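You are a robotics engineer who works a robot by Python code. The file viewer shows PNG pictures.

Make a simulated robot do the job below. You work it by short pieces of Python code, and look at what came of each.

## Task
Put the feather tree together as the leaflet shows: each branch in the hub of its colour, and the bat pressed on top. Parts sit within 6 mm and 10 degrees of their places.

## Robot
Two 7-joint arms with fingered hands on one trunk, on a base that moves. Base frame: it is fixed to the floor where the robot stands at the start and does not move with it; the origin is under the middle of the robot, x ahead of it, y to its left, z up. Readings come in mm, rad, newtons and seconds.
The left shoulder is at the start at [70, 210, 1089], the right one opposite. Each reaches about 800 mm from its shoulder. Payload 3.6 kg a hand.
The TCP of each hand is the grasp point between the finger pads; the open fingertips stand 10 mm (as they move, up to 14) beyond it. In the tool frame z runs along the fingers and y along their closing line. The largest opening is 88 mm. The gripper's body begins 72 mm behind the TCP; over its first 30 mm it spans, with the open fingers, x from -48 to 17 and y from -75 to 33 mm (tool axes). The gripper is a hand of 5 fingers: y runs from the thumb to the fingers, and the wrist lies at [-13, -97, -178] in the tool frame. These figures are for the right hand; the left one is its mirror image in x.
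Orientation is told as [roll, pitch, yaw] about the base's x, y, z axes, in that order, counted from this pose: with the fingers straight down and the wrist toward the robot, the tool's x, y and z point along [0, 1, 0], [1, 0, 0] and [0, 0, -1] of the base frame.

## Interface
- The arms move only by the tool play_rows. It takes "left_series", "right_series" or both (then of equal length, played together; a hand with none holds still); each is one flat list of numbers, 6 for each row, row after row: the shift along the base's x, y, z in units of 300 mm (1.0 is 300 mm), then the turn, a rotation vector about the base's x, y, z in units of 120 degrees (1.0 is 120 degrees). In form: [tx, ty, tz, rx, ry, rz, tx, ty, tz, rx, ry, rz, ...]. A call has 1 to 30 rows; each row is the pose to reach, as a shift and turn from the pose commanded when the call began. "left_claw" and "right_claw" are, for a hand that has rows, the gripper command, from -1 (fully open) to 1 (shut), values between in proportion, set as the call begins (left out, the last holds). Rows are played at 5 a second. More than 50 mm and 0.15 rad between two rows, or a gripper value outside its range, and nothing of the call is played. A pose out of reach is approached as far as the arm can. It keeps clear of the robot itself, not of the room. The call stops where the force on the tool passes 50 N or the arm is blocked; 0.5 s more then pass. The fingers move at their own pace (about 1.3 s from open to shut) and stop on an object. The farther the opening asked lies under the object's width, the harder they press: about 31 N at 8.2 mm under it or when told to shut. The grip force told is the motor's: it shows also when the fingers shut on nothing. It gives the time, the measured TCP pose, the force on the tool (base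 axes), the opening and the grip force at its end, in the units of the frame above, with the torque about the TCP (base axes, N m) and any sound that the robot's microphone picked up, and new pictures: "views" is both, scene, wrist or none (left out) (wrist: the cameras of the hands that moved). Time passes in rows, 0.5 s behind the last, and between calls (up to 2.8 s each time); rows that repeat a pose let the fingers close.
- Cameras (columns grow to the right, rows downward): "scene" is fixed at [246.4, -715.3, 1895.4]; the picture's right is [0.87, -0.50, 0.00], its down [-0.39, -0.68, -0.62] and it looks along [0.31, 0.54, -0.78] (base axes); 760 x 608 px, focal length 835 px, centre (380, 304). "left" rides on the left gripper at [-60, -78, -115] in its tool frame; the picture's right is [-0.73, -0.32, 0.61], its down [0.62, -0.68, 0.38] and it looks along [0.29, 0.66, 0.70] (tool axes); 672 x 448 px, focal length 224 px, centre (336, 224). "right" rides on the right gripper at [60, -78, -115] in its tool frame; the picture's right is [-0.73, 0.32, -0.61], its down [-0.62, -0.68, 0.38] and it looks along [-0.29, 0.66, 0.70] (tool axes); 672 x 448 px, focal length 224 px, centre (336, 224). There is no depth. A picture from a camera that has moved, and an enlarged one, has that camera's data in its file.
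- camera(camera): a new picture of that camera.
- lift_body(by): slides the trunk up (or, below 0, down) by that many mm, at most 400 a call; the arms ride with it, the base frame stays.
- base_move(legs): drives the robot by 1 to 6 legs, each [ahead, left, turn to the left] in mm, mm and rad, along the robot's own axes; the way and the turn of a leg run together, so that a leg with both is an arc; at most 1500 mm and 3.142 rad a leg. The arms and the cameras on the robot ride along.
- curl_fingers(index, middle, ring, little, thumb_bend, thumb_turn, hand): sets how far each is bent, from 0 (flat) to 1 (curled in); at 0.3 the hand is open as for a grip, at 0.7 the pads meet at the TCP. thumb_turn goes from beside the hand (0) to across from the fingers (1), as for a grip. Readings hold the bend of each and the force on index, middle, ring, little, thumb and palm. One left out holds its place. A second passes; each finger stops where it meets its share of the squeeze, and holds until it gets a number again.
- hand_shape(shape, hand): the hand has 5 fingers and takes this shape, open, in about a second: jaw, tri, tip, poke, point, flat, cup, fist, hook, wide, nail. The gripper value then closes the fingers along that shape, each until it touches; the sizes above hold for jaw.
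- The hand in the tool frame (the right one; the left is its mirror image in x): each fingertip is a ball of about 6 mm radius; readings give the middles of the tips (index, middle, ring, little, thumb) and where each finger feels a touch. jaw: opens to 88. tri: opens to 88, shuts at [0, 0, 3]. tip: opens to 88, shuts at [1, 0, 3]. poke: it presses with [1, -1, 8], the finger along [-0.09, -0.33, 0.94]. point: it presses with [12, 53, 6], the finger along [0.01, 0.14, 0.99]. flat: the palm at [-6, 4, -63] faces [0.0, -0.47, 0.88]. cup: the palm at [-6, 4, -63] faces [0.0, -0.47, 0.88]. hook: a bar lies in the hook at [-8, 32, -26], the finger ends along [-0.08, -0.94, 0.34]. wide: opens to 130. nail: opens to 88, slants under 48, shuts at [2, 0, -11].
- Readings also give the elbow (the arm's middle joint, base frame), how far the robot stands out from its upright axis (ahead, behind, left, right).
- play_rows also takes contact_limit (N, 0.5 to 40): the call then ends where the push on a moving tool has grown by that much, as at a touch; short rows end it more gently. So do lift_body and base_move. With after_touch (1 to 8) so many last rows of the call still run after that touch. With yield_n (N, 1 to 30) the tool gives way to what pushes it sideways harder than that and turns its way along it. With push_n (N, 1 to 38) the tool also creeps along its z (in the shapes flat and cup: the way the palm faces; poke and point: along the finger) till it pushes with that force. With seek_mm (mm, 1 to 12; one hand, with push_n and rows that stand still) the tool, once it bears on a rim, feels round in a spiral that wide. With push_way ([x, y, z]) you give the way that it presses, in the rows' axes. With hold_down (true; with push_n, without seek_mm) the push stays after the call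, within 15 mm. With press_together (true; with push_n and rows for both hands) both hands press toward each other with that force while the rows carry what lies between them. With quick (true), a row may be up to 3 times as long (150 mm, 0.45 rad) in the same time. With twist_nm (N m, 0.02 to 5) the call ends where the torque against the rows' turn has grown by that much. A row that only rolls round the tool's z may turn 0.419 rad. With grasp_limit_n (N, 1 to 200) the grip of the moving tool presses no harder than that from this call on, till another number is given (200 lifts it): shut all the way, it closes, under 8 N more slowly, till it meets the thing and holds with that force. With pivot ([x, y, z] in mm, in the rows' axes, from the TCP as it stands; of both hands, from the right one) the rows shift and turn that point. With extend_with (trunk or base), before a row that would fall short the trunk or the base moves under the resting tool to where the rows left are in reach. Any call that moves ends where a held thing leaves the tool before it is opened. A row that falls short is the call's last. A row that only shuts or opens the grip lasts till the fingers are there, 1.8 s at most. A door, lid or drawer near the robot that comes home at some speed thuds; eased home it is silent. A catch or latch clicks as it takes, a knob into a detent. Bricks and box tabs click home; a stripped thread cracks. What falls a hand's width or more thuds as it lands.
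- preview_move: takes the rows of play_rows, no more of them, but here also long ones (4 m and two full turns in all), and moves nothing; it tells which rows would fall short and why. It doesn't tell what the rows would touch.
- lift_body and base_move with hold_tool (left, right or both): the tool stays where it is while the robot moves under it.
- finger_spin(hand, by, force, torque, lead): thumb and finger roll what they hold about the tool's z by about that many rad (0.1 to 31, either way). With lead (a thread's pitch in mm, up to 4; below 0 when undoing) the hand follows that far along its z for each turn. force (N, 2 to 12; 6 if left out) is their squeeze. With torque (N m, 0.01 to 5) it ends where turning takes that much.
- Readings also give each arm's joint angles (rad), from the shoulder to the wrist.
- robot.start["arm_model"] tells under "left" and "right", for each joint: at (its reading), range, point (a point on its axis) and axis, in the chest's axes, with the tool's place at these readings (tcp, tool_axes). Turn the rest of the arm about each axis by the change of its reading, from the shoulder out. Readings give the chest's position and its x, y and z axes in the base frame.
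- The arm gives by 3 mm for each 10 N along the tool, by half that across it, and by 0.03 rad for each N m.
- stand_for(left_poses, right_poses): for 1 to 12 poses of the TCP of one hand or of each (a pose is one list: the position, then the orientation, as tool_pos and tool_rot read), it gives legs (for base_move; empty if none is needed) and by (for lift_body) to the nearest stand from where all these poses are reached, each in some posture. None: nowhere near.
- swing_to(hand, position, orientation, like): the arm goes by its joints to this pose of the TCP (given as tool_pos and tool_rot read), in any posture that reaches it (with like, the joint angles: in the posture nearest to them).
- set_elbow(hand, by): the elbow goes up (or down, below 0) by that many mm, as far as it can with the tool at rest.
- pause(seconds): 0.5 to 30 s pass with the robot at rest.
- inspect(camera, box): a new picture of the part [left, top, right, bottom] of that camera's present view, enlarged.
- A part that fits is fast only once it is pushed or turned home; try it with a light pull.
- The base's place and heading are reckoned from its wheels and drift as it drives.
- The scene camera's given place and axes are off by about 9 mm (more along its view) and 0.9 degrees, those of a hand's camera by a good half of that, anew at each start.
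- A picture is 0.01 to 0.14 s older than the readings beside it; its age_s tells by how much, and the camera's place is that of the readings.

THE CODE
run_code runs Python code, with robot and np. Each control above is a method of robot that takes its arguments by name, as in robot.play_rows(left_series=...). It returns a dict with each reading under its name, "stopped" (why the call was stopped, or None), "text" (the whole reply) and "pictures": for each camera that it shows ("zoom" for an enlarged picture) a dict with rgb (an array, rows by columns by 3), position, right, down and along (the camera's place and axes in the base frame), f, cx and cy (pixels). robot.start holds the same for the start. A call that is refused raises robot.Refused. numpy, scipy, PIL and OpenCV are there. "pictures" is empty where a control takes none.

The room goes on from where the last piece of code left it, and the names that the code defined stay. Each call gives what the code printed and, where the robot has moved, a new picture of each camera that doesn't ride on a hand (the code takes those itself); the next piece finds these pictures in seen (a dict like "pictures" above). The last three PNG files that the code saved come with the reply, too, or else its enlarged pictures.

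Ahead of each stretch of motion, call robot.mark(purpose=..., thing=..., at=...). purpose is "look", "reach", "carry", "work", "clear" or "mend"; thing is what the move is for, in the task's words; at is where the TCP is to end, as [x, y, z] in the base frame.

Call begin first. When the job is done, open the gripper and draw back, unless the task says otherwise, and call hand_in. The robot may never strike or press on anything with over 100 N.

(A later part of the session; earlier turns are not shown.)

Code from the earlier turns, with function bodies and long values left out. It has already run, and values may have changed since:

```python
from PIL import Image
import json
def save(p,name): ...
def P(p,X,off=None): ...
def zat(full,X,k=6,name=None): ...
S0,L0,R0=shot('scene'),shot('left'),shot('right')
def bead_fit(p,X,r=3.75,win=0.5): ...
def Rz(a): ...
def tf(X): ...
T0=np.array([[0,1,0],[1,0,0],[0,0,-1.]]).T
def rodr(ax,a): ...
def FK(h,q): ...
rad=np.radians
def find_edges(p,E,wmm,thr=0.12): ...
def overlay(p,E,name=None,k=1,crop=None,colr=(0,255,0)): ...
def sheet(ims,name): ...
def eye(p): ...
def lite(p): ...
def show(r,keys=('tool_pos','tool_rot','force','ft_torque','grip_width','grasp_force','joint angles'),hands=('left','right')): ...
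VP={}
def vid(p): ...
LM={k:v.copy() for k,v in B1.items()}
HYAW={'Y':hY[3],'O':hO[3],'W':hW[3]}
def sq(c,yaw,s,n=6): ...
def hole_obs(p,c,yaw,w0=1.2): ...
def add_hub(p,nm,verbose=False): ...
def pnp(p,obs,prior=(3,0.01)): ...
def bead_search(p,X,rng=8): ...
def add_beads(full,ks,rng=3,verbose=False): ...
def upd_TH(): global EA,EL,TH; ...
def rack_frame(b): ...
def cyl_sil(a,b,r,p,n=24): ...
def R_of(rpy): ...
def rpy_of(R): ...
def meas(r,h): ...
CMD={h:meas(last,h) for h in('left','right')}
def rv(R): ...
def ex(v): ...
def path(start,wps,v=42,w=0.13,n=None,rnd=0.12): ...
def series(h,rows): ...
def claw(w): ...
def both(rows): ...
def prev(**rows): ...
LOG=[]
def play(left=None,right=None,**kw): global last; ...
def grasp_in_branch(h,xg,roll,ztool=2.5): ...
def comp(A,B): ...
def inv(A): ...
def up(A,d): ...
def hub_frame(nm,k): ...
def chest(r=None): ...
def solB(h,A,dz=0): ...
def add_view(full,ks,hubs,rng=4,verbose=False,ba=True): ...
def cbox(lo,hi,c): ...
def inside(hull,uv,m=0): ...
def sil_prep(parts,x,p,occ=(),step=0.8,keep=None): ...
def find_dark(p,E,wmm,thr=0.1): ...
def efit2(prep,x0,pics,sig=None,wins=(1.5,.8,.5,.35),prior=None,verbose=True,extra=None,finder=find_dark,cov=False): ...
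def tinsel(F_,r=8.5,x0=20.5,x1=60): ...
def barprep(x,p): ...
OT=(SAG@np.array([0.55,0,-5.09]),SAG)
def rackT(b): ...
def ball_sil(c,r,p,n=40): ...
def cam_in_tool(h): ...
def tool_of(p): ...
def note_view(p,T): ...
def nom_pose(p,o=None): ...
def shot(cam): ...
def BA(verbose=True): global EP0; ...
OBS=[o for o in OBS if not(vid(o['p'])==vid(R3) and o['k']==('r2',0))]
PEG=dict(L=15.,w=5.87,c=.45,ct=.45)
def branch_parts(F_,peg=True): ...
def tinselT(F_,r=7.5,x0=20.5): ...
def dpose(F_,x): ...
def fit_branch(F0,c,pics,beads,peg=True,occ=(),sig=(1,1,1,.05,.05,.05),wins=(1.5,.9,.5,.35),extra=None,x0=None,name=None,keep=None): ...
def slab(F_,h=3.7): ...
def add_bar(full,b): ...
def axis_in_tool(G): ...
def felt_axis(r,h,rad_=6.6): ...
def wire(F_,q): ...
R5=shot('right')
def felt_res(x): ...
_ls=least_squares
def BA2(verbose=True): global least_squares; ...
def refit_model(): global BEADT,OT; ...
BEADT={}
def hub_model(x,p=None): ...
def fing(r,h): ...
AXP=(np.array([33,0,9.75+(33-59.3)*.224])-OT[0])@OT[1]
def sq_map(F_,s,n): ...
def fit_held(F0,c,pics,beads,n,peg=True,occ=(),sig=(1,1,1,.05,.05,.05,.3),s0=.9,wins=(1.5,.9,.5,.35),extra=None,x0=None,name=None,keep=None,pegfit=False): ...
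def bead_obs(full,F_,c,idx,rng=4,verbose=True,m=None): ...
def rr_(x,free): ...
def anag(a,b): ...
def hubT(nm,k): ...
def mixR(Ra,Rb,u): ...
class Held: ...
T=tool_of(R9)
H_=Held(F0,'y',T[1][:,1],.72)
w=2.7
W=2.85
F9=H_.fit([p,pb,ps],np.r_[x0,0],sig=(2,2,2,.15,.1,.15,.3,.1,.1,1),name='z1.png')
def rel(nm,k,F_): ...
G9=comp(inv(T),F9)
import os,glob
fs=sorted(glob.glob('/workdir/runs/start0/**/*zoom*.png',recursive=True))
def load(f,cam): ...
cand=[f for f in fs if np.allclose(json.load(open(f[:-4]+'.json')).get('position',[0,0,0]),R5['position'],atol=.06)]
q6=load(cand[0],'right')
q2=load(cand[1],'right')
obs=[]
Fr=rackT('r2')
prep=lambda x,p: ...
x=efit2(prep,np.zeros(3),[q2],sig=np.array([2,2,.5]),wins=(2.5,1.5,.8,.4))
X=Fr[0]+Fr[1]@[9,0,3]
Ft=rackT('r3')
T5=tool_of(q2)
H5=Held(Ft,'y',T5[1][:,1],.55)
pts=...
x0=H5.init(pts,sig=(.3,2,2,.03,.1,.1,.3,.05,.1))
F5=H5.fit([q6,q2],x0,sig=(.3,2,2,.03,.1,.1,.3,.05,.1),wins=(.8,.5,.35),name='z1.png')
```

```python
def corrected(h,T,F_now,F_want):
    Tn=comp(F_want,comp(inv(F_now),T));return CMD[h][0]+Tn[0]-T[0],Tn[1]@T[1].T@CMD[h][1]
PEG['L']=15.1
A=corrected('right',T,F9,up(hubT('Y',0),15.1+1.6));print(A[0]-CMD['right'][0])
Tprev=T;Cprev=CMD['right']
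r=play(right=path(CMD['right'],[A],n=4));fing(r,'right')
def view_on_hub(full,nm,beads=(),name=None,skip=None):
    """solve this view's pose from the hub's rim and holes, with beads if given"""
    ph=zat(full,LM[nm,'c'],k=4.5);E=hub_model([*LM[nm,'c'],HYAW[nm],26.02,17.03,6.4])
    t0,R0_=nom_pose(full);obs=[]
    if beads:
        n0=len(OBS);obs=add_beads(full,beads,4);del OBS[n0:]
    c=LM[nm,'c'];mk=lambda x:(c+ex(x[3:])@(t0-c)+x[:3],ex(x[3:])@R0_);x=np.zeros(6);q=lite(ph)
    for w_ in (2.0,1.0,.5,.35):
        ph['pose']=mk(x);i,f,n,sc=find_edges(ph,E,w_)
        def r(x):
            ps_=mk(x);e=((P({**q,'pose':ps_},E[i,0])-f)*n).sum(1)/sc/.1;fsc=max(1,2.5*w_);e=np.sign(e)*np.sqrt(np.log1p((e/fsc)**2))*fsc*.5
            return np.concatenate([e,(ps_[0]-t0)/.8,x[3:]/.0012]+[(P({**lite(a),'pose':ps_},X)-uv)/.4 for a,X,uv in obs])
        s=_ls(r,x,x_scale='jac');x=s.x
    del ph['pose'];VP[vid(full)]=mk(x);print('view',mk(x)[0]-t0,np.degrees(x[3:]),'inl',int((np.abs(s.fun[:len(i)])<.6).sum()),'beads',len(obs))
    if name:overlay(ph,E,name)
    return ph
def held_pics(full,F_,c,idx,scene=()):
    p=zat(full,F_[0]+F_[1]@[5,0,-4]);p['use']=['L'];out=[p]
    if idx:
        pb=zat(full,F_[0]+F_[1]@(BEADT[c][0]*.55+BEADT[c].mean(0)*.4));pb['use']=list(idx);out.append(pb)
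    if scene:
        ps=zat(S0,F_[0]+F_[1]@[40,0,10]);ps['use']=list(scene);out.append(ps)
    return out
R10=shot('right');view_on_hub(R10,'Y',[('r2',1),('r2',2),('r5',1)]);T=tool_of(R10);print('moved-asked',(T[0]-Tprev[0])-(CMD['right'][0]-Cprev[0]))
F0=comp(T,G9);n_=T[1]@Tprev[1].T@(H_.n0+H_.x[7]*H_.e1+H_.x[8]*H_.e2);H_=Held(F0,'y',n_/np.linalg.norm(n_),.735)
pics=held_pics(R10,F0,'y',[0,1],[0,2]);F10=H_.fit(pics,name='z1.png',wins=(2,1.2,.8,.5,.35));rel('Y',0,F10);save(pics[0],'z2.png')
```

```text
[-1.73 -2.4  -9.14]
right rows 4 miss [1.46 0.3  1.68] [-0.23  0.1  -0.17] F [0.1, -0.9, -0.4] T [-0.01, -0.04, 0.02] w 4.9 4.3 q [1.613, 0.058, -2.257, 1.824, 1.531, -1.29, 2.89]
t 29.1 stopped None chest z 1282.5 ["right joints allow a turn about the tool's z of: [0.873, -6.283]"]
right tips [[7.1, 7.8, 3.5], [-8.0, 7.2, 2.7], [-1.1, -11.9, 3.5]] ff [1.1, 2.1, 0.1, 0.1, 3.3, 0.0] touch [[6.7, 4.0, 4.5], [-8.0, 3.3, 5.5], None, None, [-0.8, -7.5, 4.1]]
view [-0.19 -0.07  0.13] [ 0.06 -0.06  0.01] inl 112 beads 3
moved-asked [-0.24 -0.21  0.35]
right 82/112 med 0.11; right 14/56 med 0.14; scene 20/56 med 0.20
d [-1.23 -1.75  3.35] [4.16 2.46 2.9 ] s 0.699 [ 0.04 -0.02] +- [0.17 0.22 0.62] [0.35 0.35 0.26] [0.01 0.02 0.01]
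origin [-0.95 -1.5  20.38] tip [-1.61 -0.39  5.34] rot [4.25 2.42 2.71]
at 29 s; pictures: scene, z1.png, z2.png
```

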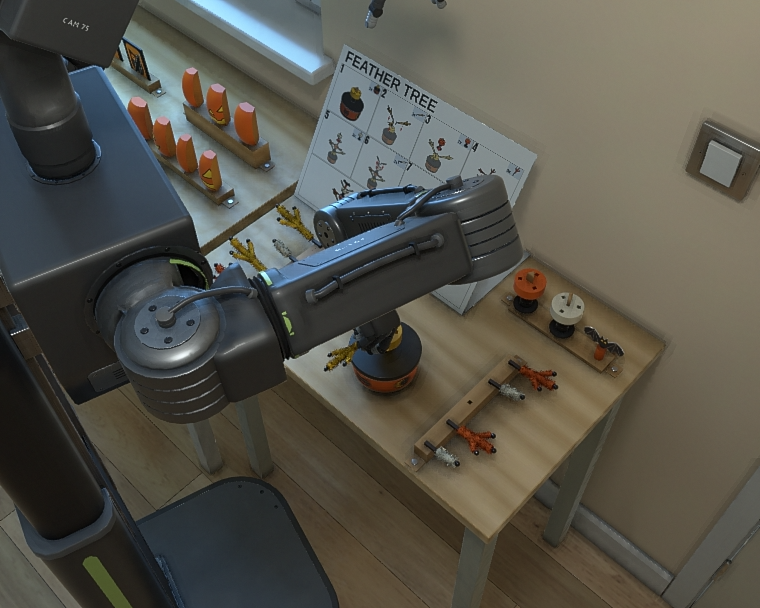

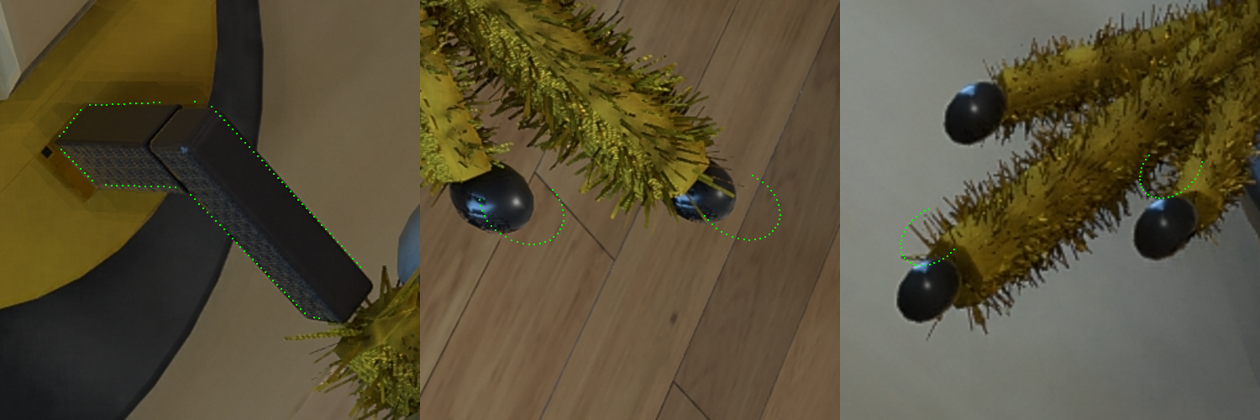

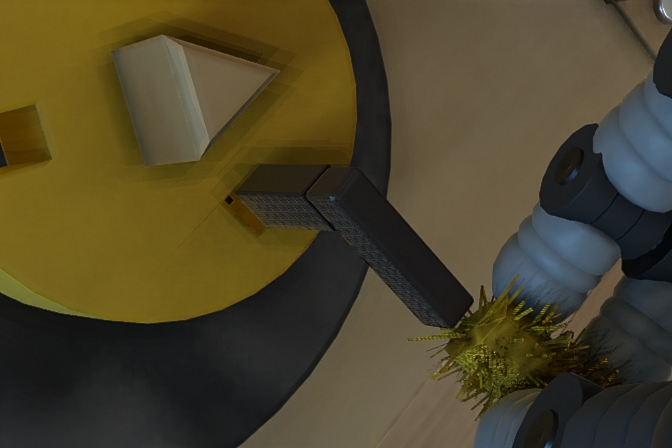

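```python
def auto_fit(H,pics,rng=10,name=None,sig=(2,2,2,.15,.1,.15,.3,.05,.05),extra=None,wins=(1.4,.9,.5,.35)):
    F_,m,_=H.maps(np.zeros(9));pts=[]
    for q in pics:
        for it in q['use']:
            if it in('L','bar'):continue
            X=m(F_[0]+F_[1]@BEADT[H.c][it]);Xs,sc=bead_search(q,X,rng);print('  bead',q['cam'],it,round(sc,2),np.linalg.norm(Xs-X).round(1))
            if sc>.12:pts.append((q,BEADT[H.c][it],P(q,Xs)))
    x0=H.init(pts,sig=(1.5,1.5,1.5,.1,.1,.1,.03,.02,.02)) if pts else None
    return H.fit(pics,x0,sig=sig,wins=wins,name=name,extra=extra)
pics[2]['use']=[0,1,2]
F10=auto_fit(H_,pics,name='z1.png');rel('Y',0,F10);G10=comp(inv(T),F10);print(axis_in_tool(G10))
```

```text
bead right 0 0.21 5.6
  bead right 1 0.24 4.3
  bead scene 0 0.27 5.4
  bead scene 1 0.29 6.0
  bead scene 2 0.24 3.5
init [-0.36 -1.14 -1.48] [3.16 3.33 2.65] [-0.01 -0.    0.  ] 1.1802003073804206
right 101/114 med 0.03; right 39/56 med 0.16; scene 74/84 med 0.04
d [-0.2  -0.44  1.89] [1.93 5.19 1.32] s 0.743 [-0.03  0.  ] +- [0.07 0.12 0.29] [0.23 0.18 0.11] [0.   0.01 0.01]
origin [ 0.09 -0.2  18.92] tip [-1.27  0.32  3.89] rot [2.03 5.15 1.14]
[array([ 7.15, -1.78,  4.54]), array([-0.  , -2.16,  4.9 ]), array([-7.15, -2.55,  5.26])]
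at 29 s; pictures: z1.png
```

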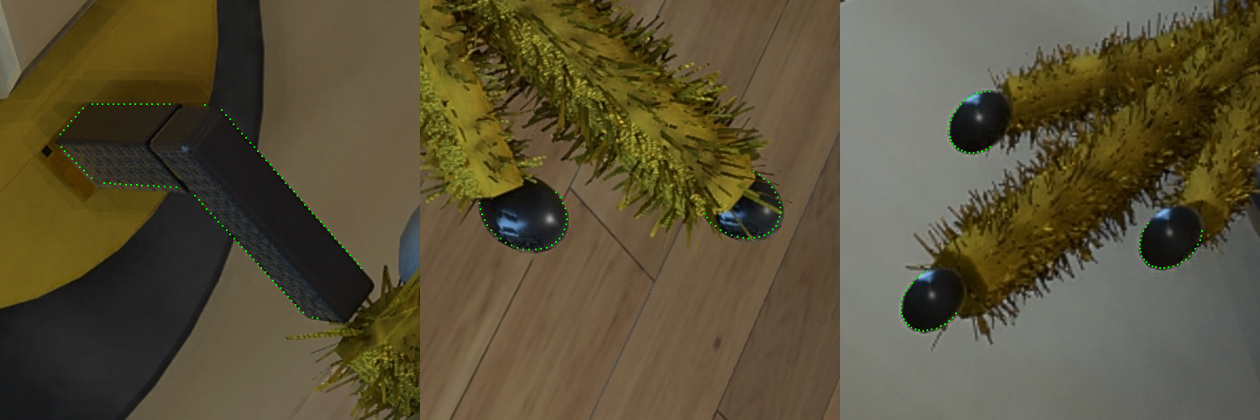

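```python
def remeasure(h,nm,k,c,idx,scene=(),beads=(),name='z1.png',rng=10,extra=None):
    """pose of the held branch now; keeps ST[h] = dict(T,G,n,s,F)"""
    S=ST[h];full=shot(h);view_on_hub(full,nm,beads);T=tool_of(full);F0=comp(T,S['G']);H=Held(F0,c,T[1]@S['n'],S['s'])
    pics=held_pics(full,F0,c,idx,scene);F_=auto_fit(H,pics,rng,name,extra=extra(T) if extra else None);n=H.n0+H.x[7]*H.e1+H.x[8]*H.e2
    ST[h]=dict(T=T,G=comp(inv(T),F_),n=T[1].T@n/np.linalg.norm(n),s=H.s0+H.x[6],F=F_,pics=pics,full=full,H=H);rel(nm,k,F_);print('axis',axis_in_tool(ST[h]['G']),'tool-cmd',T[0]-CMD[h][0])
n_=H_.n0+H_.x[7]*H_.e1+H_.x[8]*H_.e2
ST={'right':dict(T=T,G=G10,n=T[1].T@n_/np.linalg.norm(n_),s=.743,F=F10)}
r=robot.pause(seconds=0.5);last=r;show(r,keys=('force','grip_width','grasp_force'),hands=('right',));fing(r,'right')
remeasure('right','Y',0,'y',[0,1],[0,1,2],[('r2',1),('r2',2),('r5',1)])
```

```text
t 29.6 stopped: None | chest [236.6, -48.9, 1282.5] [228.0, -46.9, 0.003]
  right force [-0.4, 0.2, -0.3]; grip_width 4.8; grasp_force 4.6
right tips [[7.1, 7.8, 3.5], [-8.0, 7.2, 2.7], [0.2, -10.6, 3.5]] ff [1.2, 2.3, 0.0, 0.1, 3.5, 0.1] touch [[7.4, 3.8, 4.3], [-7.5, 2.2, 4.8], None, None, [-0.5, -7.2, 4.0]]
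view [-0.33  0.05  0.22] [ 0.04 -0.1   0.02] inl 114 beads 3
  bead right 0 0.21 0.5
  bead right 1 0.24 0.5
  bead scene 0 0.27 0.7
  bead scene 1 0.3 0.7
  bead scene 2 0.22 1.0
init [ 0.5   0.76 -1.8 ] [-1.31 -1.01 -0.89] [ 0.  0. -0.] 0.6843408253156905
right 100/114 med 0.05; right 14/56 med 0.36; scene 76/84 med 0.04
d [-0.01  0.    0.14] [-0.2   0.49 -0.17] s 0.737 [0.01 0.01] +- [0.1  0.12 0.29] [0.3  0.19 0.11] [0.   0.01 0.01]
origin [ 0.32 -0.31 19.14] tip [-1.18  0.18  4.12] rot [1.91 5.67 1.03]
axis [array([ 7.12, -1.79,  4.65]), array([-0.03, -2.17,  5.06]), array([-7.18, -2.56,  5.48])] tool-cmd [0.72 0.   1.22]
at 30 s; pictures: scene, z1.png
```

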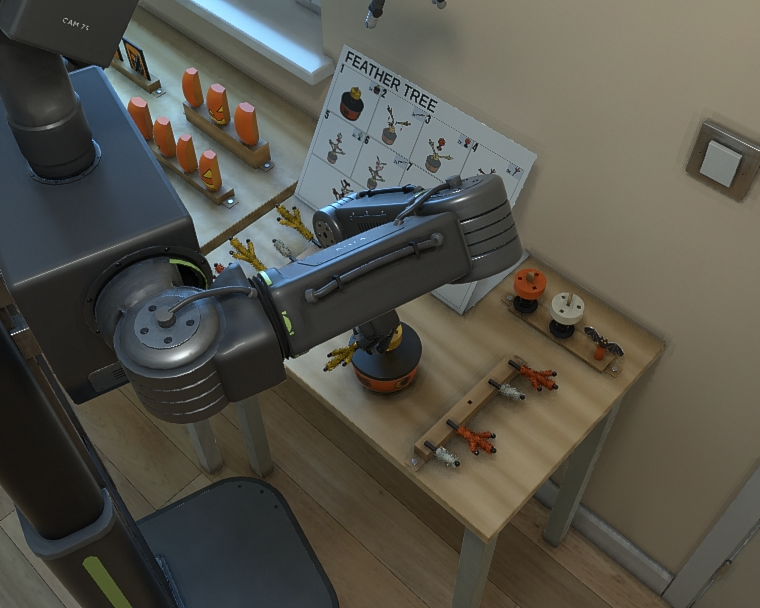

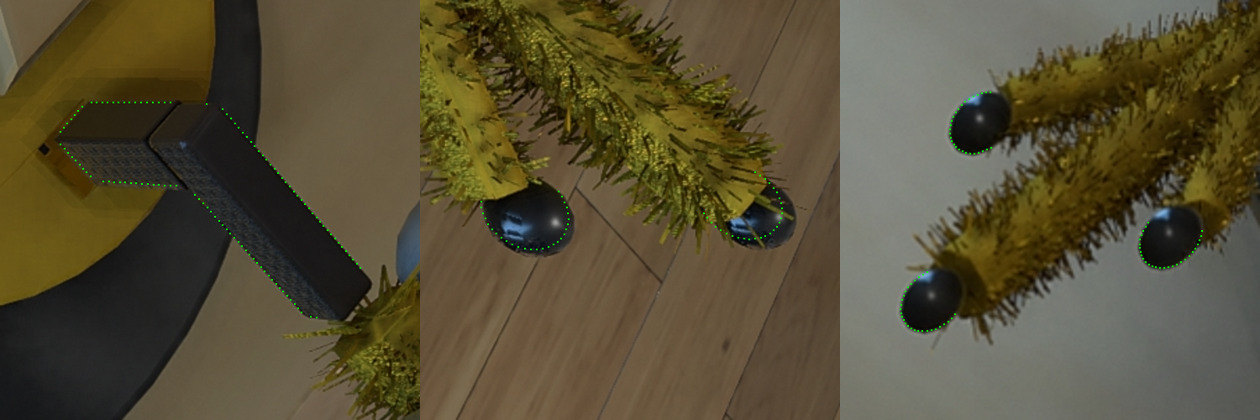

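```python
def hole_pose(nm,k,tipz,dx=0,dy=0,pitch=0):
    Hh=hubT(nm,k);R=Hh[1]@rodr([0,1,0],rad(pitch));tip=Hh[0]+Hh[1]@[dx,dy,tipz];return tip+R@[0,0,PEG['L']],R
S=ST['right']
W_=[corrected('right',S['T'],S['F'],hole_pose('Y',0,z,dx=.3)) for z in(3,1.8,0.4,-1.2,-2.5)]
rows=[((CMD['right'][0]+W_[0][0])/2,mixR(CMD['right'][1],W_[0][1],.5))]+W_
r=play(right=rows);fing(r,'right')
remeasure('right','Y',0,'y',[0,1],[0,1,2],[('r2',1),('r2',2),('r5',1)]);save(ST['right']['pics'][0],'z2.png')
```

```text
right rows 6 miss [ 1.33 -0.52  2.22] [-0.01  0.21  0.06] F [-0.2, 0.5, -0.9] T [0.01, -0.01, -0.04] w 3.7 4.2 q [1.602, 0.075, -2.241, 1.752, 1.646, -1.293, 2.751]
t 31.2 stopped None chest z 1276.1 ["right joints allow a turn about the tool's z of: [1.047, -4.363]"]
right tips [[7.1, 7.8, 3.5], [-6.6, 6.0, 4.2], [0.2, -10.6, 3.5]] ff [1.6, 2.5, 0.0, 0.0, 3.9, 0.0] touch [[7.9, 4.2, 4.2], [-6.5, 3.3, 4.4], None, None, [0.2, -7.4, 4.8]]
view [ 0.2  -0.42 -0.47] [ 0.01  0.   -0.01] inl 115 beads 2
  bead right 0 0.19 4.9
  bead right 1 0.24 0.7
  bead scene 0 0.26 3.6
  bead scene 1 0.3 1.6
  bead scene 2 0.27 2.2
init [-2.01 -4.74 -0.54] [-4.38  0.09  1.33] [-0.04  0.    0.  ] 4.127547198616837
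right 31/114 med 0.15; right 30/56 med 0.13; scene 58/84 med 0.05
d [-0.37 -4.05 -4.4 ] [-5.63 -2.31  0.04] s 0.691 [0.04 0.02] +- [0.14 0.14 0.4 ] [0.57 0.25 0.16] [0.   0.01 0.03]
origin [-0.13 -3.66  7.7 ] tip [ 0.5  -5.23 -7.3 ] rot [-6.   -2.39  0.16]
axis [array([ 8.96, -3.8 ,  8.53]), array([ 1.79, -4.09,  8.62]), array([-5.38, -4.38,  8.72])] tool-cmd [ 0.99 -0.5   0.71]
at 31 s; pictures: scene, z1.png, z2.png
```

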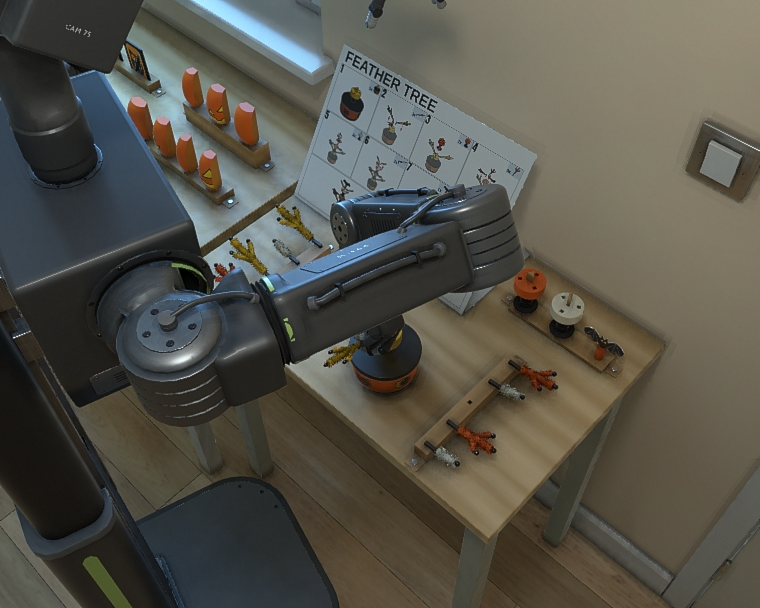

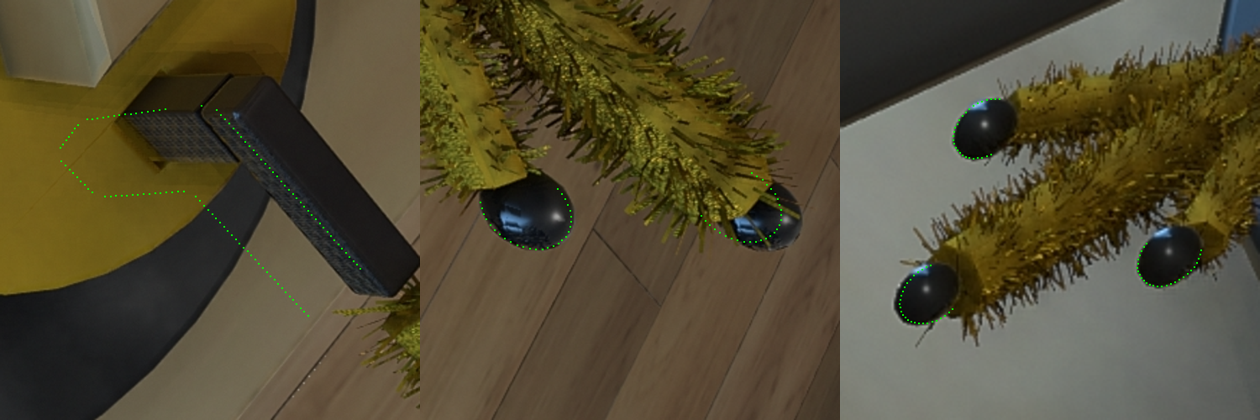

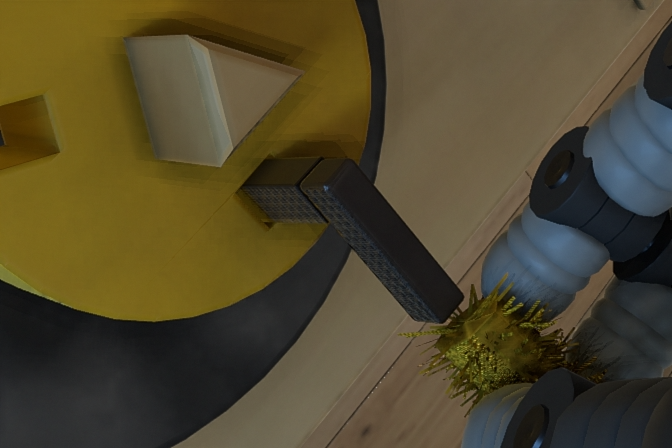

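```python
S=ST['right'];H=S['H'];pics=S['pics']
def below(nm):
    c=LM[nm,'c'];return lambda X:X[2]>c[2]+.3
_sp=sil_prep
KEEP=[None]
def sil_prep(parts,x,p,occ=(),step=.8,keep=None):return _sp(parts,x,p,occ,step,keep or KEEP[0])
KEEP[0]=below('Y')
def auto_fit(H,pics,rng=10,name=None,sig=(2,2,2,.15,.1,.15,.3,.05,.05),extra=None,wins=(1.4,.9,.5,.35)):
    F_,m,_=H.maps(np.zeros(9));pts=[]
    for q in pics:
        for it in q['use']:
            if it in('L','bar'):continue
            X=m(F_[0]+F_[1]@BEADT[H.c][it]);Xs,sc=bead_search(q,X,rng);print('  bead',q['cam'],it,round(sc,2),np.linalg.norm(Xs-X).round(1),end=';')
            if sc>.2:pts.append((q,BEADT[H.c][it],P(q,Xs)))
    def r(x):
        F_,m,_=H.maps(np.r_[x,0,0,0]);g=F_[0]+F_[1]@AXP-(H.F0[0]+H.F0[1]@AXP)
        return np.concatenate([(P(q,m(F_[0]+F_[1]@X))-uv)*np.linalg.norm(F_[0]-eye(q))/q['f']/.7 for q,X,uv in pts]+[g/.4,x[3:]/.06])
    x0=np.r_[_ls(r,np.zeros(6),loss='soft_l1').x,0,0,0];print('\ninit',x0[:3],np.degrees(x0[3:6]))
    ex_=lambda x:np.r_[(dpose(H.F0,x)[0]+dpose(H.F0,x)[1]@AXP-(H.F0[0]+H.F0[1]@AXP))/1.0,extra(x) if extra else []]
    return H.fit(pics,x0,sig=sig,wins=wins,name=name,extra=ex_)
F_=auto_fit(H,pics,6,'z1.png');rel('Y',0,F_);T=S['T'];n=H.n0+H.x[7]*H.e1+H.x[8]*H.e2
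S.update(G=comp(inv(T),F_),n=T[1].T@n/np.linalg.norm(n),s=H.s0+H.x[6],F=F_);print(axis_in_tool(S['G']))
```

```text
bead right 0 0.19 4.9;  bead right 1 0.24 0.7;  bead scene 0 0.26 3.6;  bead scene 1 0.3 1.6;  bead scene 2 0.27 2.2;
init [ 0.17  0.98 -1.38] [ 1.99 -2.28 -0.92]
right 83/93 med 0.04; right 50/56 med 0.08; scene 74/84 med 0.03
d [-0.11  0.91 -0.96] [-0.43 -1.4  -1.98] s 0.723 [ 0.02 -0.03] +- [0.1  0.1  0.26] [0.31 0.16 0.11] [0.   0.01 0.01]
origin [ 0.11  1.32 11.11] tip [ 0.5   1.1  -3.98] rot [-0.8  -1.48 -1.86]
[array([ 7.52, -1.61,  4.83]), array([ 0.38, -2.26,  5.15]), array([-6.75, -2.91,  5.47])]
at 31 s; pictures: z1.png
```

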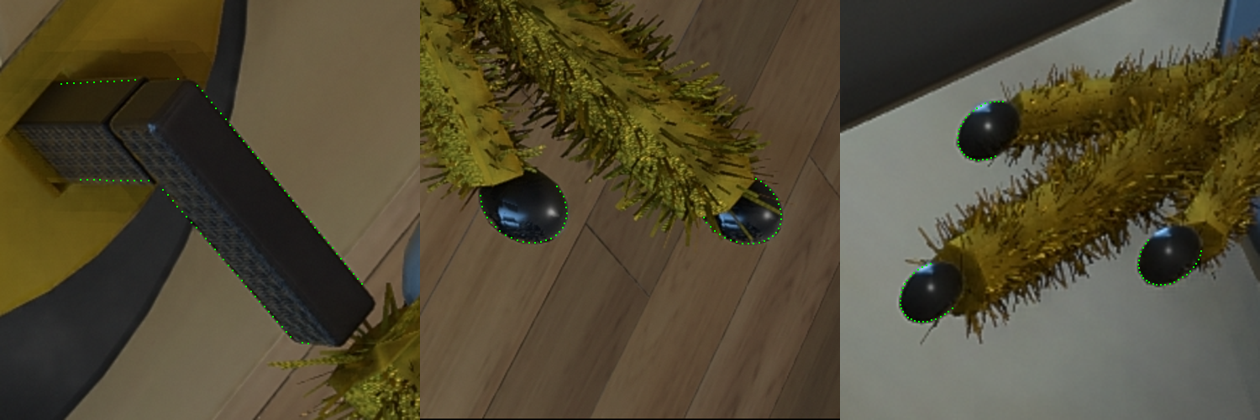

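```python
Hh=hubT('Y',0);A=(CMD['right'][0]+Hh[1]@[0,-.4,0],CMD['right'][1])
r=play(right=[up(A,-d) for d in(2,5,8,10.5,12,12)],contact_limit=4);fing(r,'right')
remeasure('right','Y',0,'y',[0,1],[0,1,2],[('r2',1),('r2',2),('r5',1)],rng=7);save(ST['right']['pics'][0],'z2.png')
```

```text
right rows 6 miss [ 1.06 -0.7   2.42] [-0.01  0.21  0.06] F [0.3, 0.1, 0.5] T [0.03, -0.01, -0.02] w 3.7 4.4 q [1.576, 0.068, -2.253, 1.728, 1.628, -1.283, 2.747]
t 32.6 stopped None chest z 1276.1 ["right joints allow a turn about the tool's z of: [1.047, -4.363]"]
right tips [[7.1, 7.8, 3.5], [-6.6, 6.0, 4.2], [0.2, -10.6, 3.5]] ff [1.3, 2.5, 0.0, 0.0, 4.1, 0.1] touch [[8.8, 4.2, 4.3], [-6.4, 2.8, 5.0], None, None, [0.7, -7.6, 3.9]]
view [-0.46  0.16 -0.02] [ 0.04  0.03 -0.06] inl 113 beads 2
  bead right 0 0.18 7.4;  bead right 1 0.23 1.1;  bead scene 0 0.27 1.1;  bead scene 1 0.28 2.1;  bead scene 2 0.26 0.5;
init [-0.21 -0.35  0.34] [1.37 0.78 1.24]
right 61/69 med 0.02; right 43/56 med 0.08; scene 77/84 med 0.04
d [ 0.17 -0.46  0.63] [-0.41  0.9   0.42] s 0.711 [-0.02 -0.04] +- [0.08 0.11 0.27] [0.32 0.17 0.12] [0.   0.01 0.02]
origin [0.29 0.91 0.37] tip [  0.43   0.59 -14.73] rot [-1.2  -0.54 -1.46]
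axis [array([ 7.2 , -1.89,  4.76]), array([ 0.06, -2.45,  5.17]), array([-7.08, -3.  ,  5.58])] tool-cmd [ 1.09 -0.94  1.31]
at 33 s; pictures: scene, z1.png, z2.png
```

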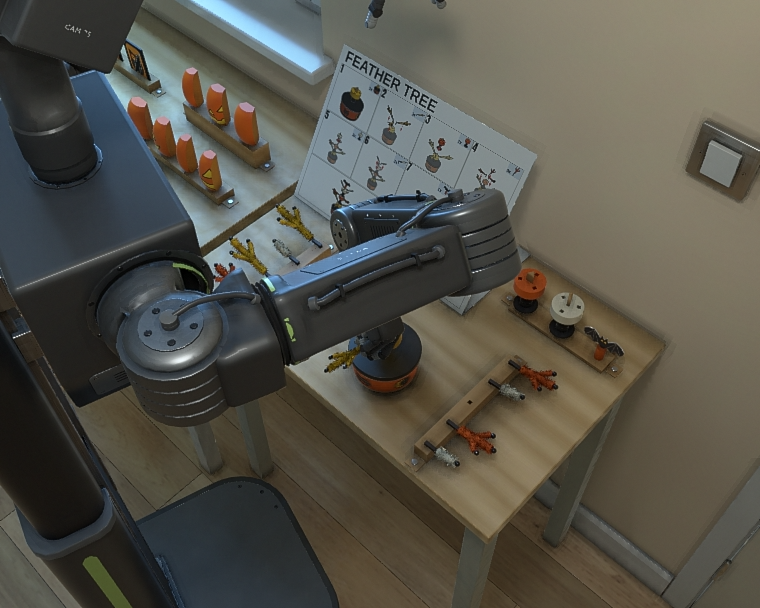

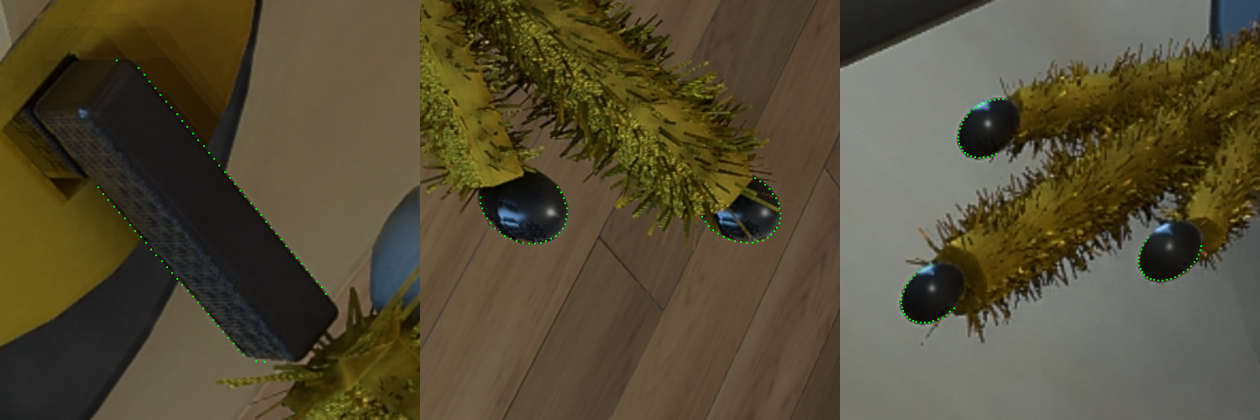

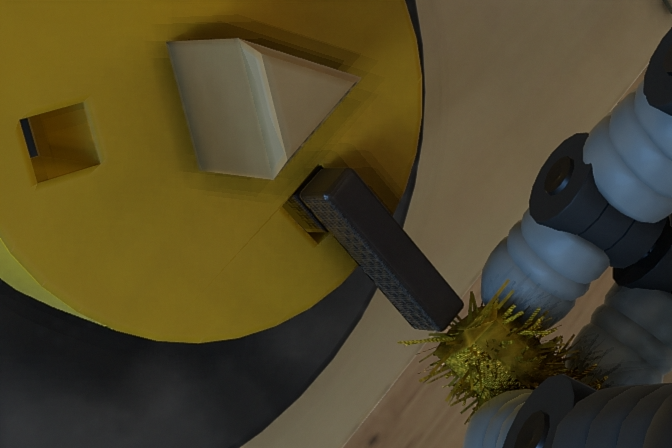

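```python
def seg_dist(a0,a1,b0,b1):
    s=np.linspace(0,1,25)[:,None];A=a0+(a1-a0)*s;B=b0+(b1-b0)*s;return np.linalg.norm(A[:,None]-B[None],axis=2).min()
def arm_pts(h,A,dz=0):
    mg,q,el=solB(h,A,dz);c,M=chest();c=c+[0,0,dz]
    if q is None:return mg,None
    ps=FK(h,q)[2];return mg,np.array([c+M@ps[1],c+M@ps[3],c+M@ps[5],A[0]+A[1]@[0,0,-40]])
def view_at(h,A):return dict(cam=h,pose=comp(A,cam_in_tool(h)),f=223.6,cx=336.,cy=224.)
cY=LM['Y','c']
for pos,yaw in [((740,-270,930),50),((720,-300,940),70),((780,-280,920),70),((640,-330,930),50),((800,-260,930),85)]:
    A=(np.array(pos,float),Rz(rad(yaw))@T0);mg,pts=arm_pts('right',A)
    print(pos,yaw,round(mg,2),P(view_at('right',A),cY+[0,0,15]),[round(seg_dist(eye(S0),cY+[0,0,20],pts[i],pts[i+1])) for i in range(3)],pts[1].round())
gL=grasp_in_branch('left',34,3,ztool=2.8)
def seat_pose(nm,k,g):return comp(comp(hubT(nm,k),inv(OT)),g)
for nm,A in [('l2',comp(rack_frame('l2'),gL)),('y60',seat_pose('Y',2,gL)),('y60up',up(seat_pose('Y',2,gL),25)),('l4',comp(rack_frame('l4'),gL)),('y-60',seat_pose('Y',1,gL))]:print(nm,A[0],*solB('left',A))
```

```text
(740, -270, 930) 50 0.77 [143.23  41.53] [112, 180, 203] [ 473. -511. 1227.]
(720, -300, 940) 70 0.71 [259.5   73.19] [114, 189, 213] [ 464. -519. 1242.]
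(780, -280, 920) 70 0.68 [204.68  25.6 ] [91, 173, 247] [ 514. -477. 1221.]
(640, -330, 930) 50 0.48 [254.4   54.77] [144, 189, 190] [ 381. -556. 1257.]
(800, -260, 930) 85 0.48 [243.93  54.33] [69, 152, 250] [ 549. -438. 1226.]
l2 [538.15 211.5  796.95] 0.3408194392936095 [-0.54 -0.06  0.03  2.14 -0.39 -1.07  0.24] [ -64.82  193.01 -277.65]
y60 [640.4   -8.83 876.07] 0.15728884479569394 [ 1.59  0.11 -2.39  1.98  0.64 -1.26  2.02] [374.81 225.62 -13.25]
y60up [640.4   -8.83 901.07] 0.1663060677217092 [ 1.69  0.1  -2.4   2.04  0.71 -1.24  2.05] [374.88 220.27  16.74]
l4 [644.03 242.56 796.95] 0.28762285959093115 [-0.17 -0.09  0.16  1.88 -0.33 -1.13  0.08] [  44.77  188.12 -306.31]
y-60 [667.46 -90.6  876.08] 0.6705361320826775 [ 1.29  0.32 -1.9   1.46  1.95 -0.74 -1.52] [352.95 281.89 -90.93]
at 33 s; pictures: none, as the robot has not moved
```

```python
gL=grasp_in_branch('left',34,10,ztool=2.8);GA=comp(rack_frame('l2'),gL)
WAIT_R=(np.array([730,-290,935.]),Rz(rad(62))@T0)
c0=CMD['right'];c1=up(c0,-.5)
rowsR=[c1,c1]+path(c1,[up(c1,45),(np.array([640,-190,950.]),mixR(c1[1],WAIT_R[1],.5)),WAIT_R],v=34,w=.135)
rowsL=path(CMD['left'],[up(GA,70),up(GA,20)],v=36,n=len(rowsR)-5)+[up(GA,d) for d in(12,6,2,0,0)]
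print(len(rowsR),len(rowsL));prev(left=rowsL,right=rowsR);
```

```text
23 23
every row is in reach
left fingertips at the last pose, as now bent (base frame): [[585.0, 221.0, 786.0], [582.0, 235.0, 788.0], [537.0, 222.0, 848.0], [535.0, 229.0, 856.0], [491.0, 196.0, 806.0]]
right fingertips at the last pose, as now bent (base frame): [[728.0, -281.0, 934.0], [740.0, -289.0, 933.0], [746.0, -305.0, 990.0], [754.0, -309.0, 995.0], [725.0, -301.0, 934.0]]
at 33 s; pictures: scene
```

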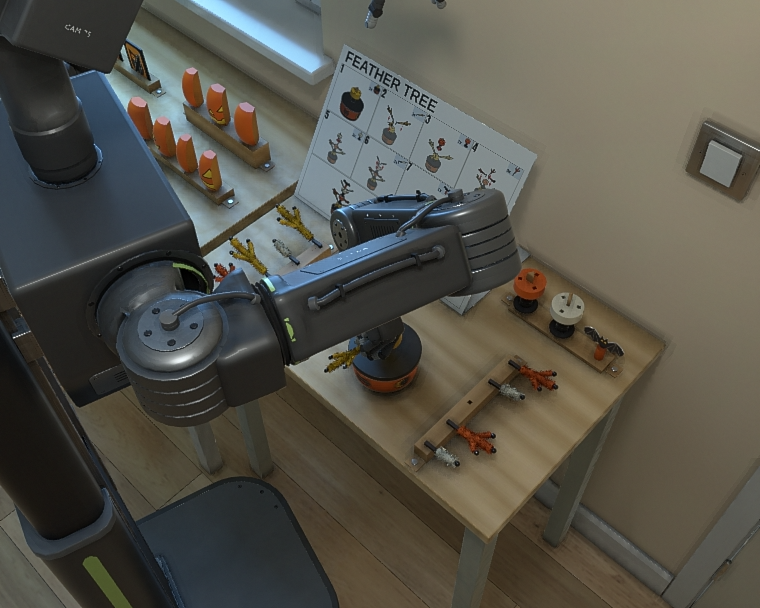

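```python
def mark(p_,t,A):robot.mark(purpose=p_,thing=t,at=[round(float(x),1) for x in A[0]])
mark('clear','yellow branch',up(c1,45))
r=play(right=[c1,c1,up(c1,6),up(c1,22),up(c1,45)],right_claw=claw(26))
CMD['left']=(np.mean([meas(x,'left')[0] for x in LOG],0),CMD['left'][1])
rowsR=path(CMD['right'],[(np.array([640,-190,950.]),mixR(c1[1],WAIT_R[1],.5)),WAIT_R],v=34,w=.135)
rowsL=path(CMD['left'],[up(GA,70),up(GA,20)],v=36,n=17)+[up(GA,d) for d in(12,6,2,0,0)]
mark('reach','yellow branch',GA)
r=play(left=rowsL,right=rowsR,left_claw=claw(24));fing(r,'left')
L6=shot('left');R11=shot('right');save(L6,'z1.png');save(R11,'z2.png')
```

```text
right rows 5 miss [-1.24 -2.    2.42] [-0.01  0.21  0.06] F [0.5, -0.1, 0.6] T [-0.03, 0.02, -0.01] w 23.6 0.0 q [1.684, 0.089, -2.225, 1.817, 1.703, -1.302, 2.754]
t 35.3 stopped None chest z 1280.5 ["right joints allow a turn about the tool's z of: [1.047, -4.363]"]
left rows 22 miss [-1.17 -2.    0.28] [-0.14  0.12 -0.01] F [-0.9, 0.2, -0.3] T [0.02, -0.02, 0.0] w 22.6 0.0 q [1.143, 0.904, -2.286, 2.122, 0.251, -1.342, 2.044]
right rows 22 miss [ 2.  -1.6  0.9] [-0.02  0.08 -0.01] F [-0.9, 0.4, 0.3] T [0.01, -0.01, 0.01] w 23.6 0.1 q [1.552, 1.045, -2.084, 1.681, 2.026, -0.506, -0.822]
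t 40.7 stopped None chest z 1280.9 ["left joints allow a turn about the tool's z of: [1.047, -0.349]", "right joints allow a turn about the tool's z of: [0.175, -1.571]"]
left tips [[-7.2, 18.6, 2.6], [7.6, 18.3, 2.3], [0.0, -18.9, 2.6]] ff [0.1, 0.0, 0.0, 0.1, 0.0, 0.0] touch None
at 41 s; pictures: scene, z1.png, z2.png
```

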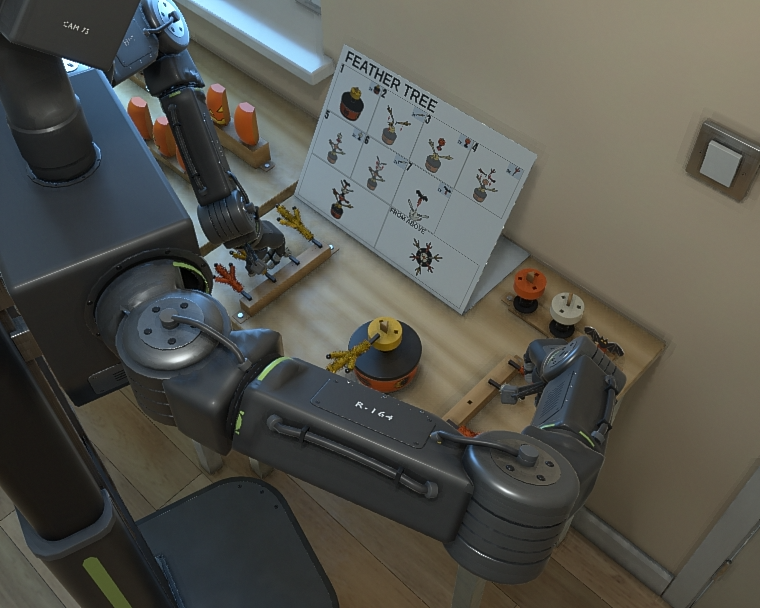

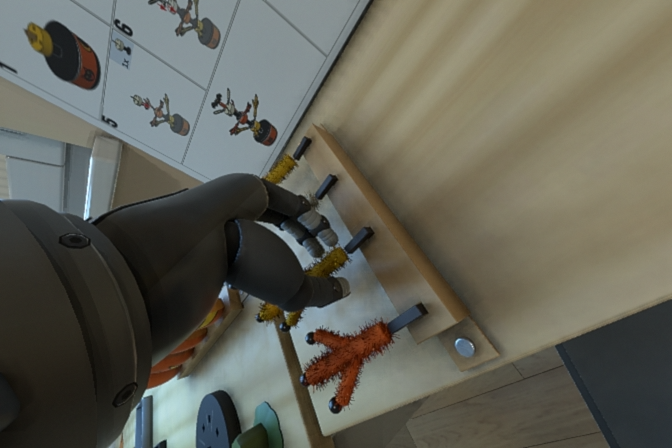

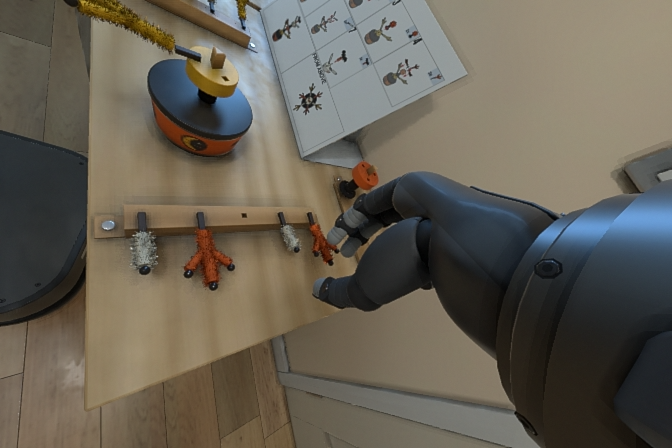

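```python
KEEP[0]=None
for b in ('l1','l2','l4'):
    for i,j in((1,2),):pass
add_view(L6,[('l1',0),('l1',1),('l1',2),('l2',1)],'',rng=3,verbose=True,ba=False)
add_view(R11,[('r1',0),('r2',0),('r2',1),('r2',2),('r5',0),('r5',1)],'',rng=3,verbose=False,ba=False);add_hub(zat(R11,LM['Y','c'],k=5),'Y')
BA2()
T=tool_of(L6);F0=rackT('l2');pl=zat(L6,F0[0]+F0[1]@[9,0,0]);bo=bead_obs(L6,F0,'y',[2],3)
Fb=fit_branch(F0,'y',[pl],bo,peg=False,occ=[slab(F0)],sig=(.3,.3,.3,.01,.01,.02),name='z1.png')
G=comp(inv(T),Fb);print(axis_in_tool(G),'tool-cmd',T[0]-CMD['left'][0])
def check_seat(nm,k,c,views,name=None):
    F0=comp(hubT(nm,k),(np.array([.2,0,0]),rodr([0,1,0],rad(1))));H=Held(F0,c,F0[1][:,1],1.0);pics=[]
    for full,use in views:
        for u_ in use:
            q=zat(full,F0[0]+F0[1]@([9,0,3] if u_==['bar'] else BEADT[c][u_].mean(0)));q['use']=u_;q['occ']=[slab(F0)];pics.append(q)
    F_=auto_fit(H,pics,8,name,sig=(.5,.5,2,.05,.05,.1,1e-4,1e-4,1e-4));return rel(nm,k,F_)
check_seat('Y',0,'y',[(S0,[['bar'],[0,1,2]]),(R11,[['bar']])],'z2.png');
```

```text
('l1', 0) 0.17 (array([ 11.03, -13.5 ]), np.float64(4.03), np.float64(0.51))
('l1', 1) 0.3 (array([-1.84,  7.96]), np.float64(4.1), np.float64(0.85))
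('l1', 2) 0.31 (array([-2.03,  1.83]), np.float64(4.11), np.float64(0.81))
('l2', 1) 0.25 (array([-1.56, -0.14]), np.float64(4.0), np.float64(0.69))
pnp 3 (array([ 0.15,  0.45, -2.13, -0.  , -0.01, -0.  ]), np.float64(0.10290519479980276))
pnp 6 (array([-0.24, -0.4 ,  0.3 , -0.  , -0.  ,  0.  ]), np.float64(0.10489051658123573))
scene [2.32 1.14 7.31] [-0.2  -0.22  0.22] +- [1.15 0.7  1.01] [0.03 0.05 0.07]
left [ 5.25  1.03 -6.27] [-0.1   0.17  0.01] +- [0.49 0.39 0.64] [0.06 0.06 0.07]
right [-0.49  1.64 -6.85] [-0.05 -0.14  0.19] +- [0.39 0.33 0.41] [0.06 0.03 0.06]
ep0 [ 2.45 -0.59] 0.08898134355101521 rms 0.43 n 158 view rms 0.48 landmark shift [ 0.03 -0.12  0.22] +- [0.38 0.35 0.52] tips [ 0.42  0.24  0.18 -0.73 -0.32  0.57  0.32 -1.28]
bead left 2 0.23 (array([ 0.88, -0.96]), np.float64(3.95), np.float64(0.69))
left 71/71 med 0.03
d [ 0.08 -0.04 -0.01] [0.19 0.22 0.  ] +- [0.15 0.13 0.23] [0.43 0.2  0.17] extra [0.11 0.15]
[array([-7.54,  1.77,  2.53]), array([-0.36,  1.78,  2.55]), array([6.81, 1.79, 2.57])] tool-cmd [-1.45 -1.49  0.24]
  bead scene 0 0.16 2.5;  bead scene 1 0.4 0.5;  bead scene 2 0.33 1.1;
init [ 0.09  0.35 -0.36] [ 1.1  -0.64 -0.27]
scene 48/72 med 0.08; scene 41/84 med 0.07; right 110/110 med 0.04
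d [0.06 0.38 0.23] [1.34 0.04 0.01] s 1.0 [-0. -0.] +- [0.06 0.07 0.06] [0.2  0.07 0.06] [0. 0. 0.]
origin [0.27 0.38 0.23] tip [ -0.01   0.73 -14.86] rot [1.34 1.04 0.  ]
at 41 s; pictures: z1.png, z2.png
```

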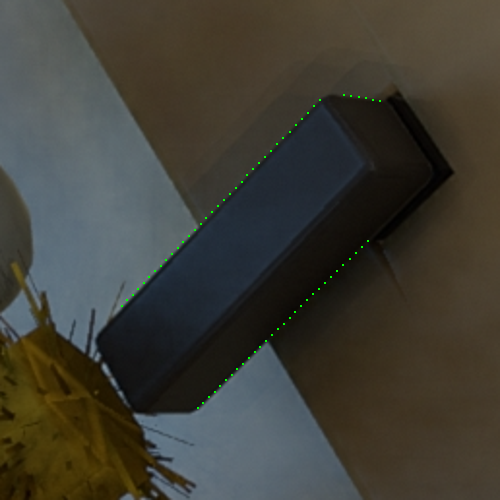

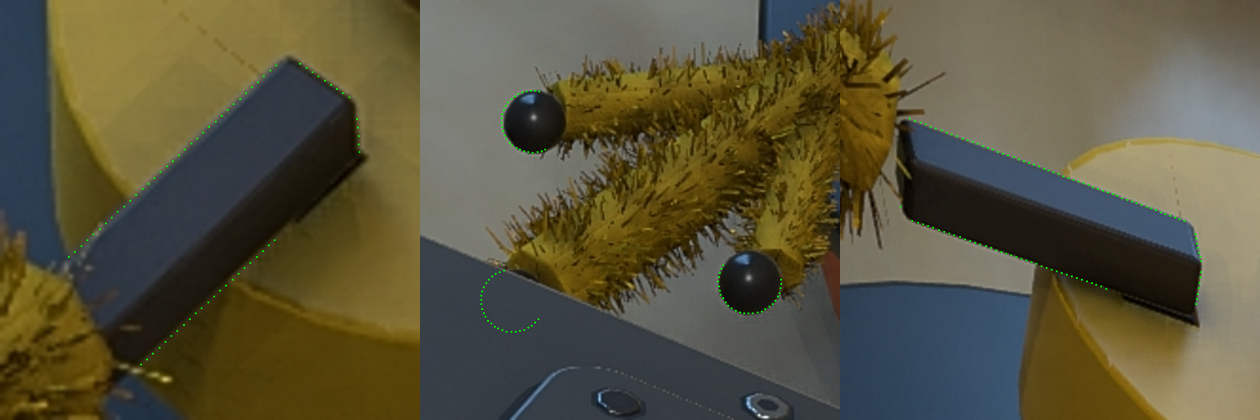

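```python
A=(CMD['left'][0]+T[1]@[0,2.5,0],CMD['left'][1])
r=play(left=[A]*6,left_claw=1.0,grasp_limit_n=6);fing(r,'left');print(felt_axis(r,'left'))
L7=shot('left');obs=add_beads(L7,[('l1',1),('l1',2)],4)+[add_bar(L7,'l1')];del OBS[-2:];print(pnp(L7,obs,(.7,.001)));T=tool_of(L7);print('tool-cmd',T[0]-A[0])
F0=rackT('l2');H=Held(F0,'y',T[1][:,1],.88);pics=held_pics(L7,F0,'y',[0,2]);pics[0]['use']=['bar'];pics[0]['occ']=[slab(F0)]
F_=auto_fit(H,pics,6,'z1.png',sig=(.3,.4,.5,.03,.03,.08,.3,.03,.03));G=comp(inv(T),F_);print(axis_in_tool(G))
```

```text
left rows 6 miss [-1.2  -0.49  0.61] [-0.14  0.12 -0.01] F [-1.4, -0.3, -0.1] T [0.02, 0.0, -0.01] w 8.8 6.0 q [1.147, 0.904, -2.283, 2.115, 0.255, -1.333, 2.039]
t 42.3 stopped None chest z 1280.9 ["left joints allow a turn about the tool's z of: [1.047, -0.349]"]
left tips [[-6.3, 10.9, 3.1], [7.3, 11.4, 3.3], [-0.4, -10.1, 1.5]] ff [2.2, 2.8, 0.0, 0.0, 5.5, 0.0] touch [[-7.1, 6.7, 3.0], [7.4, 6.9, 2.7], None, None, [-0.1, -6.2, 2.6]]
[0.03 0.19 3.36]
left 65/66 med 0.04
(array([ 0.12, -0.25, -0.45, -0.  ,  0.  , -0.  ]), np.float64(0.2371148489361019))
tool-cmd [-1.25 -0.8  -0.1 ]
  bead left 0 0.18 6.3;  bead left 2 0.27 5.3;
init [ 0.52  2.85 -1.19] [ 1.56 -2.25 -4.67]
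left 35/61 med 0.03; left 31/56 med 0.10
d [ 0.1   0.52 -0.44] [ 2.56 -2.51  0.19] s 0.257 [ 0.1  -0.02] +- [0.28 0.36 0.44] [0.9  0.29 0.91] [0.01 0.01 0.01]
[array([-8.25, -1.63,  1.36]), array([-1.08, -1.63,  1.04]), array([ 6.09, -1.62,  0.71])]
at 42 s; pictures: scene, z1.png
```

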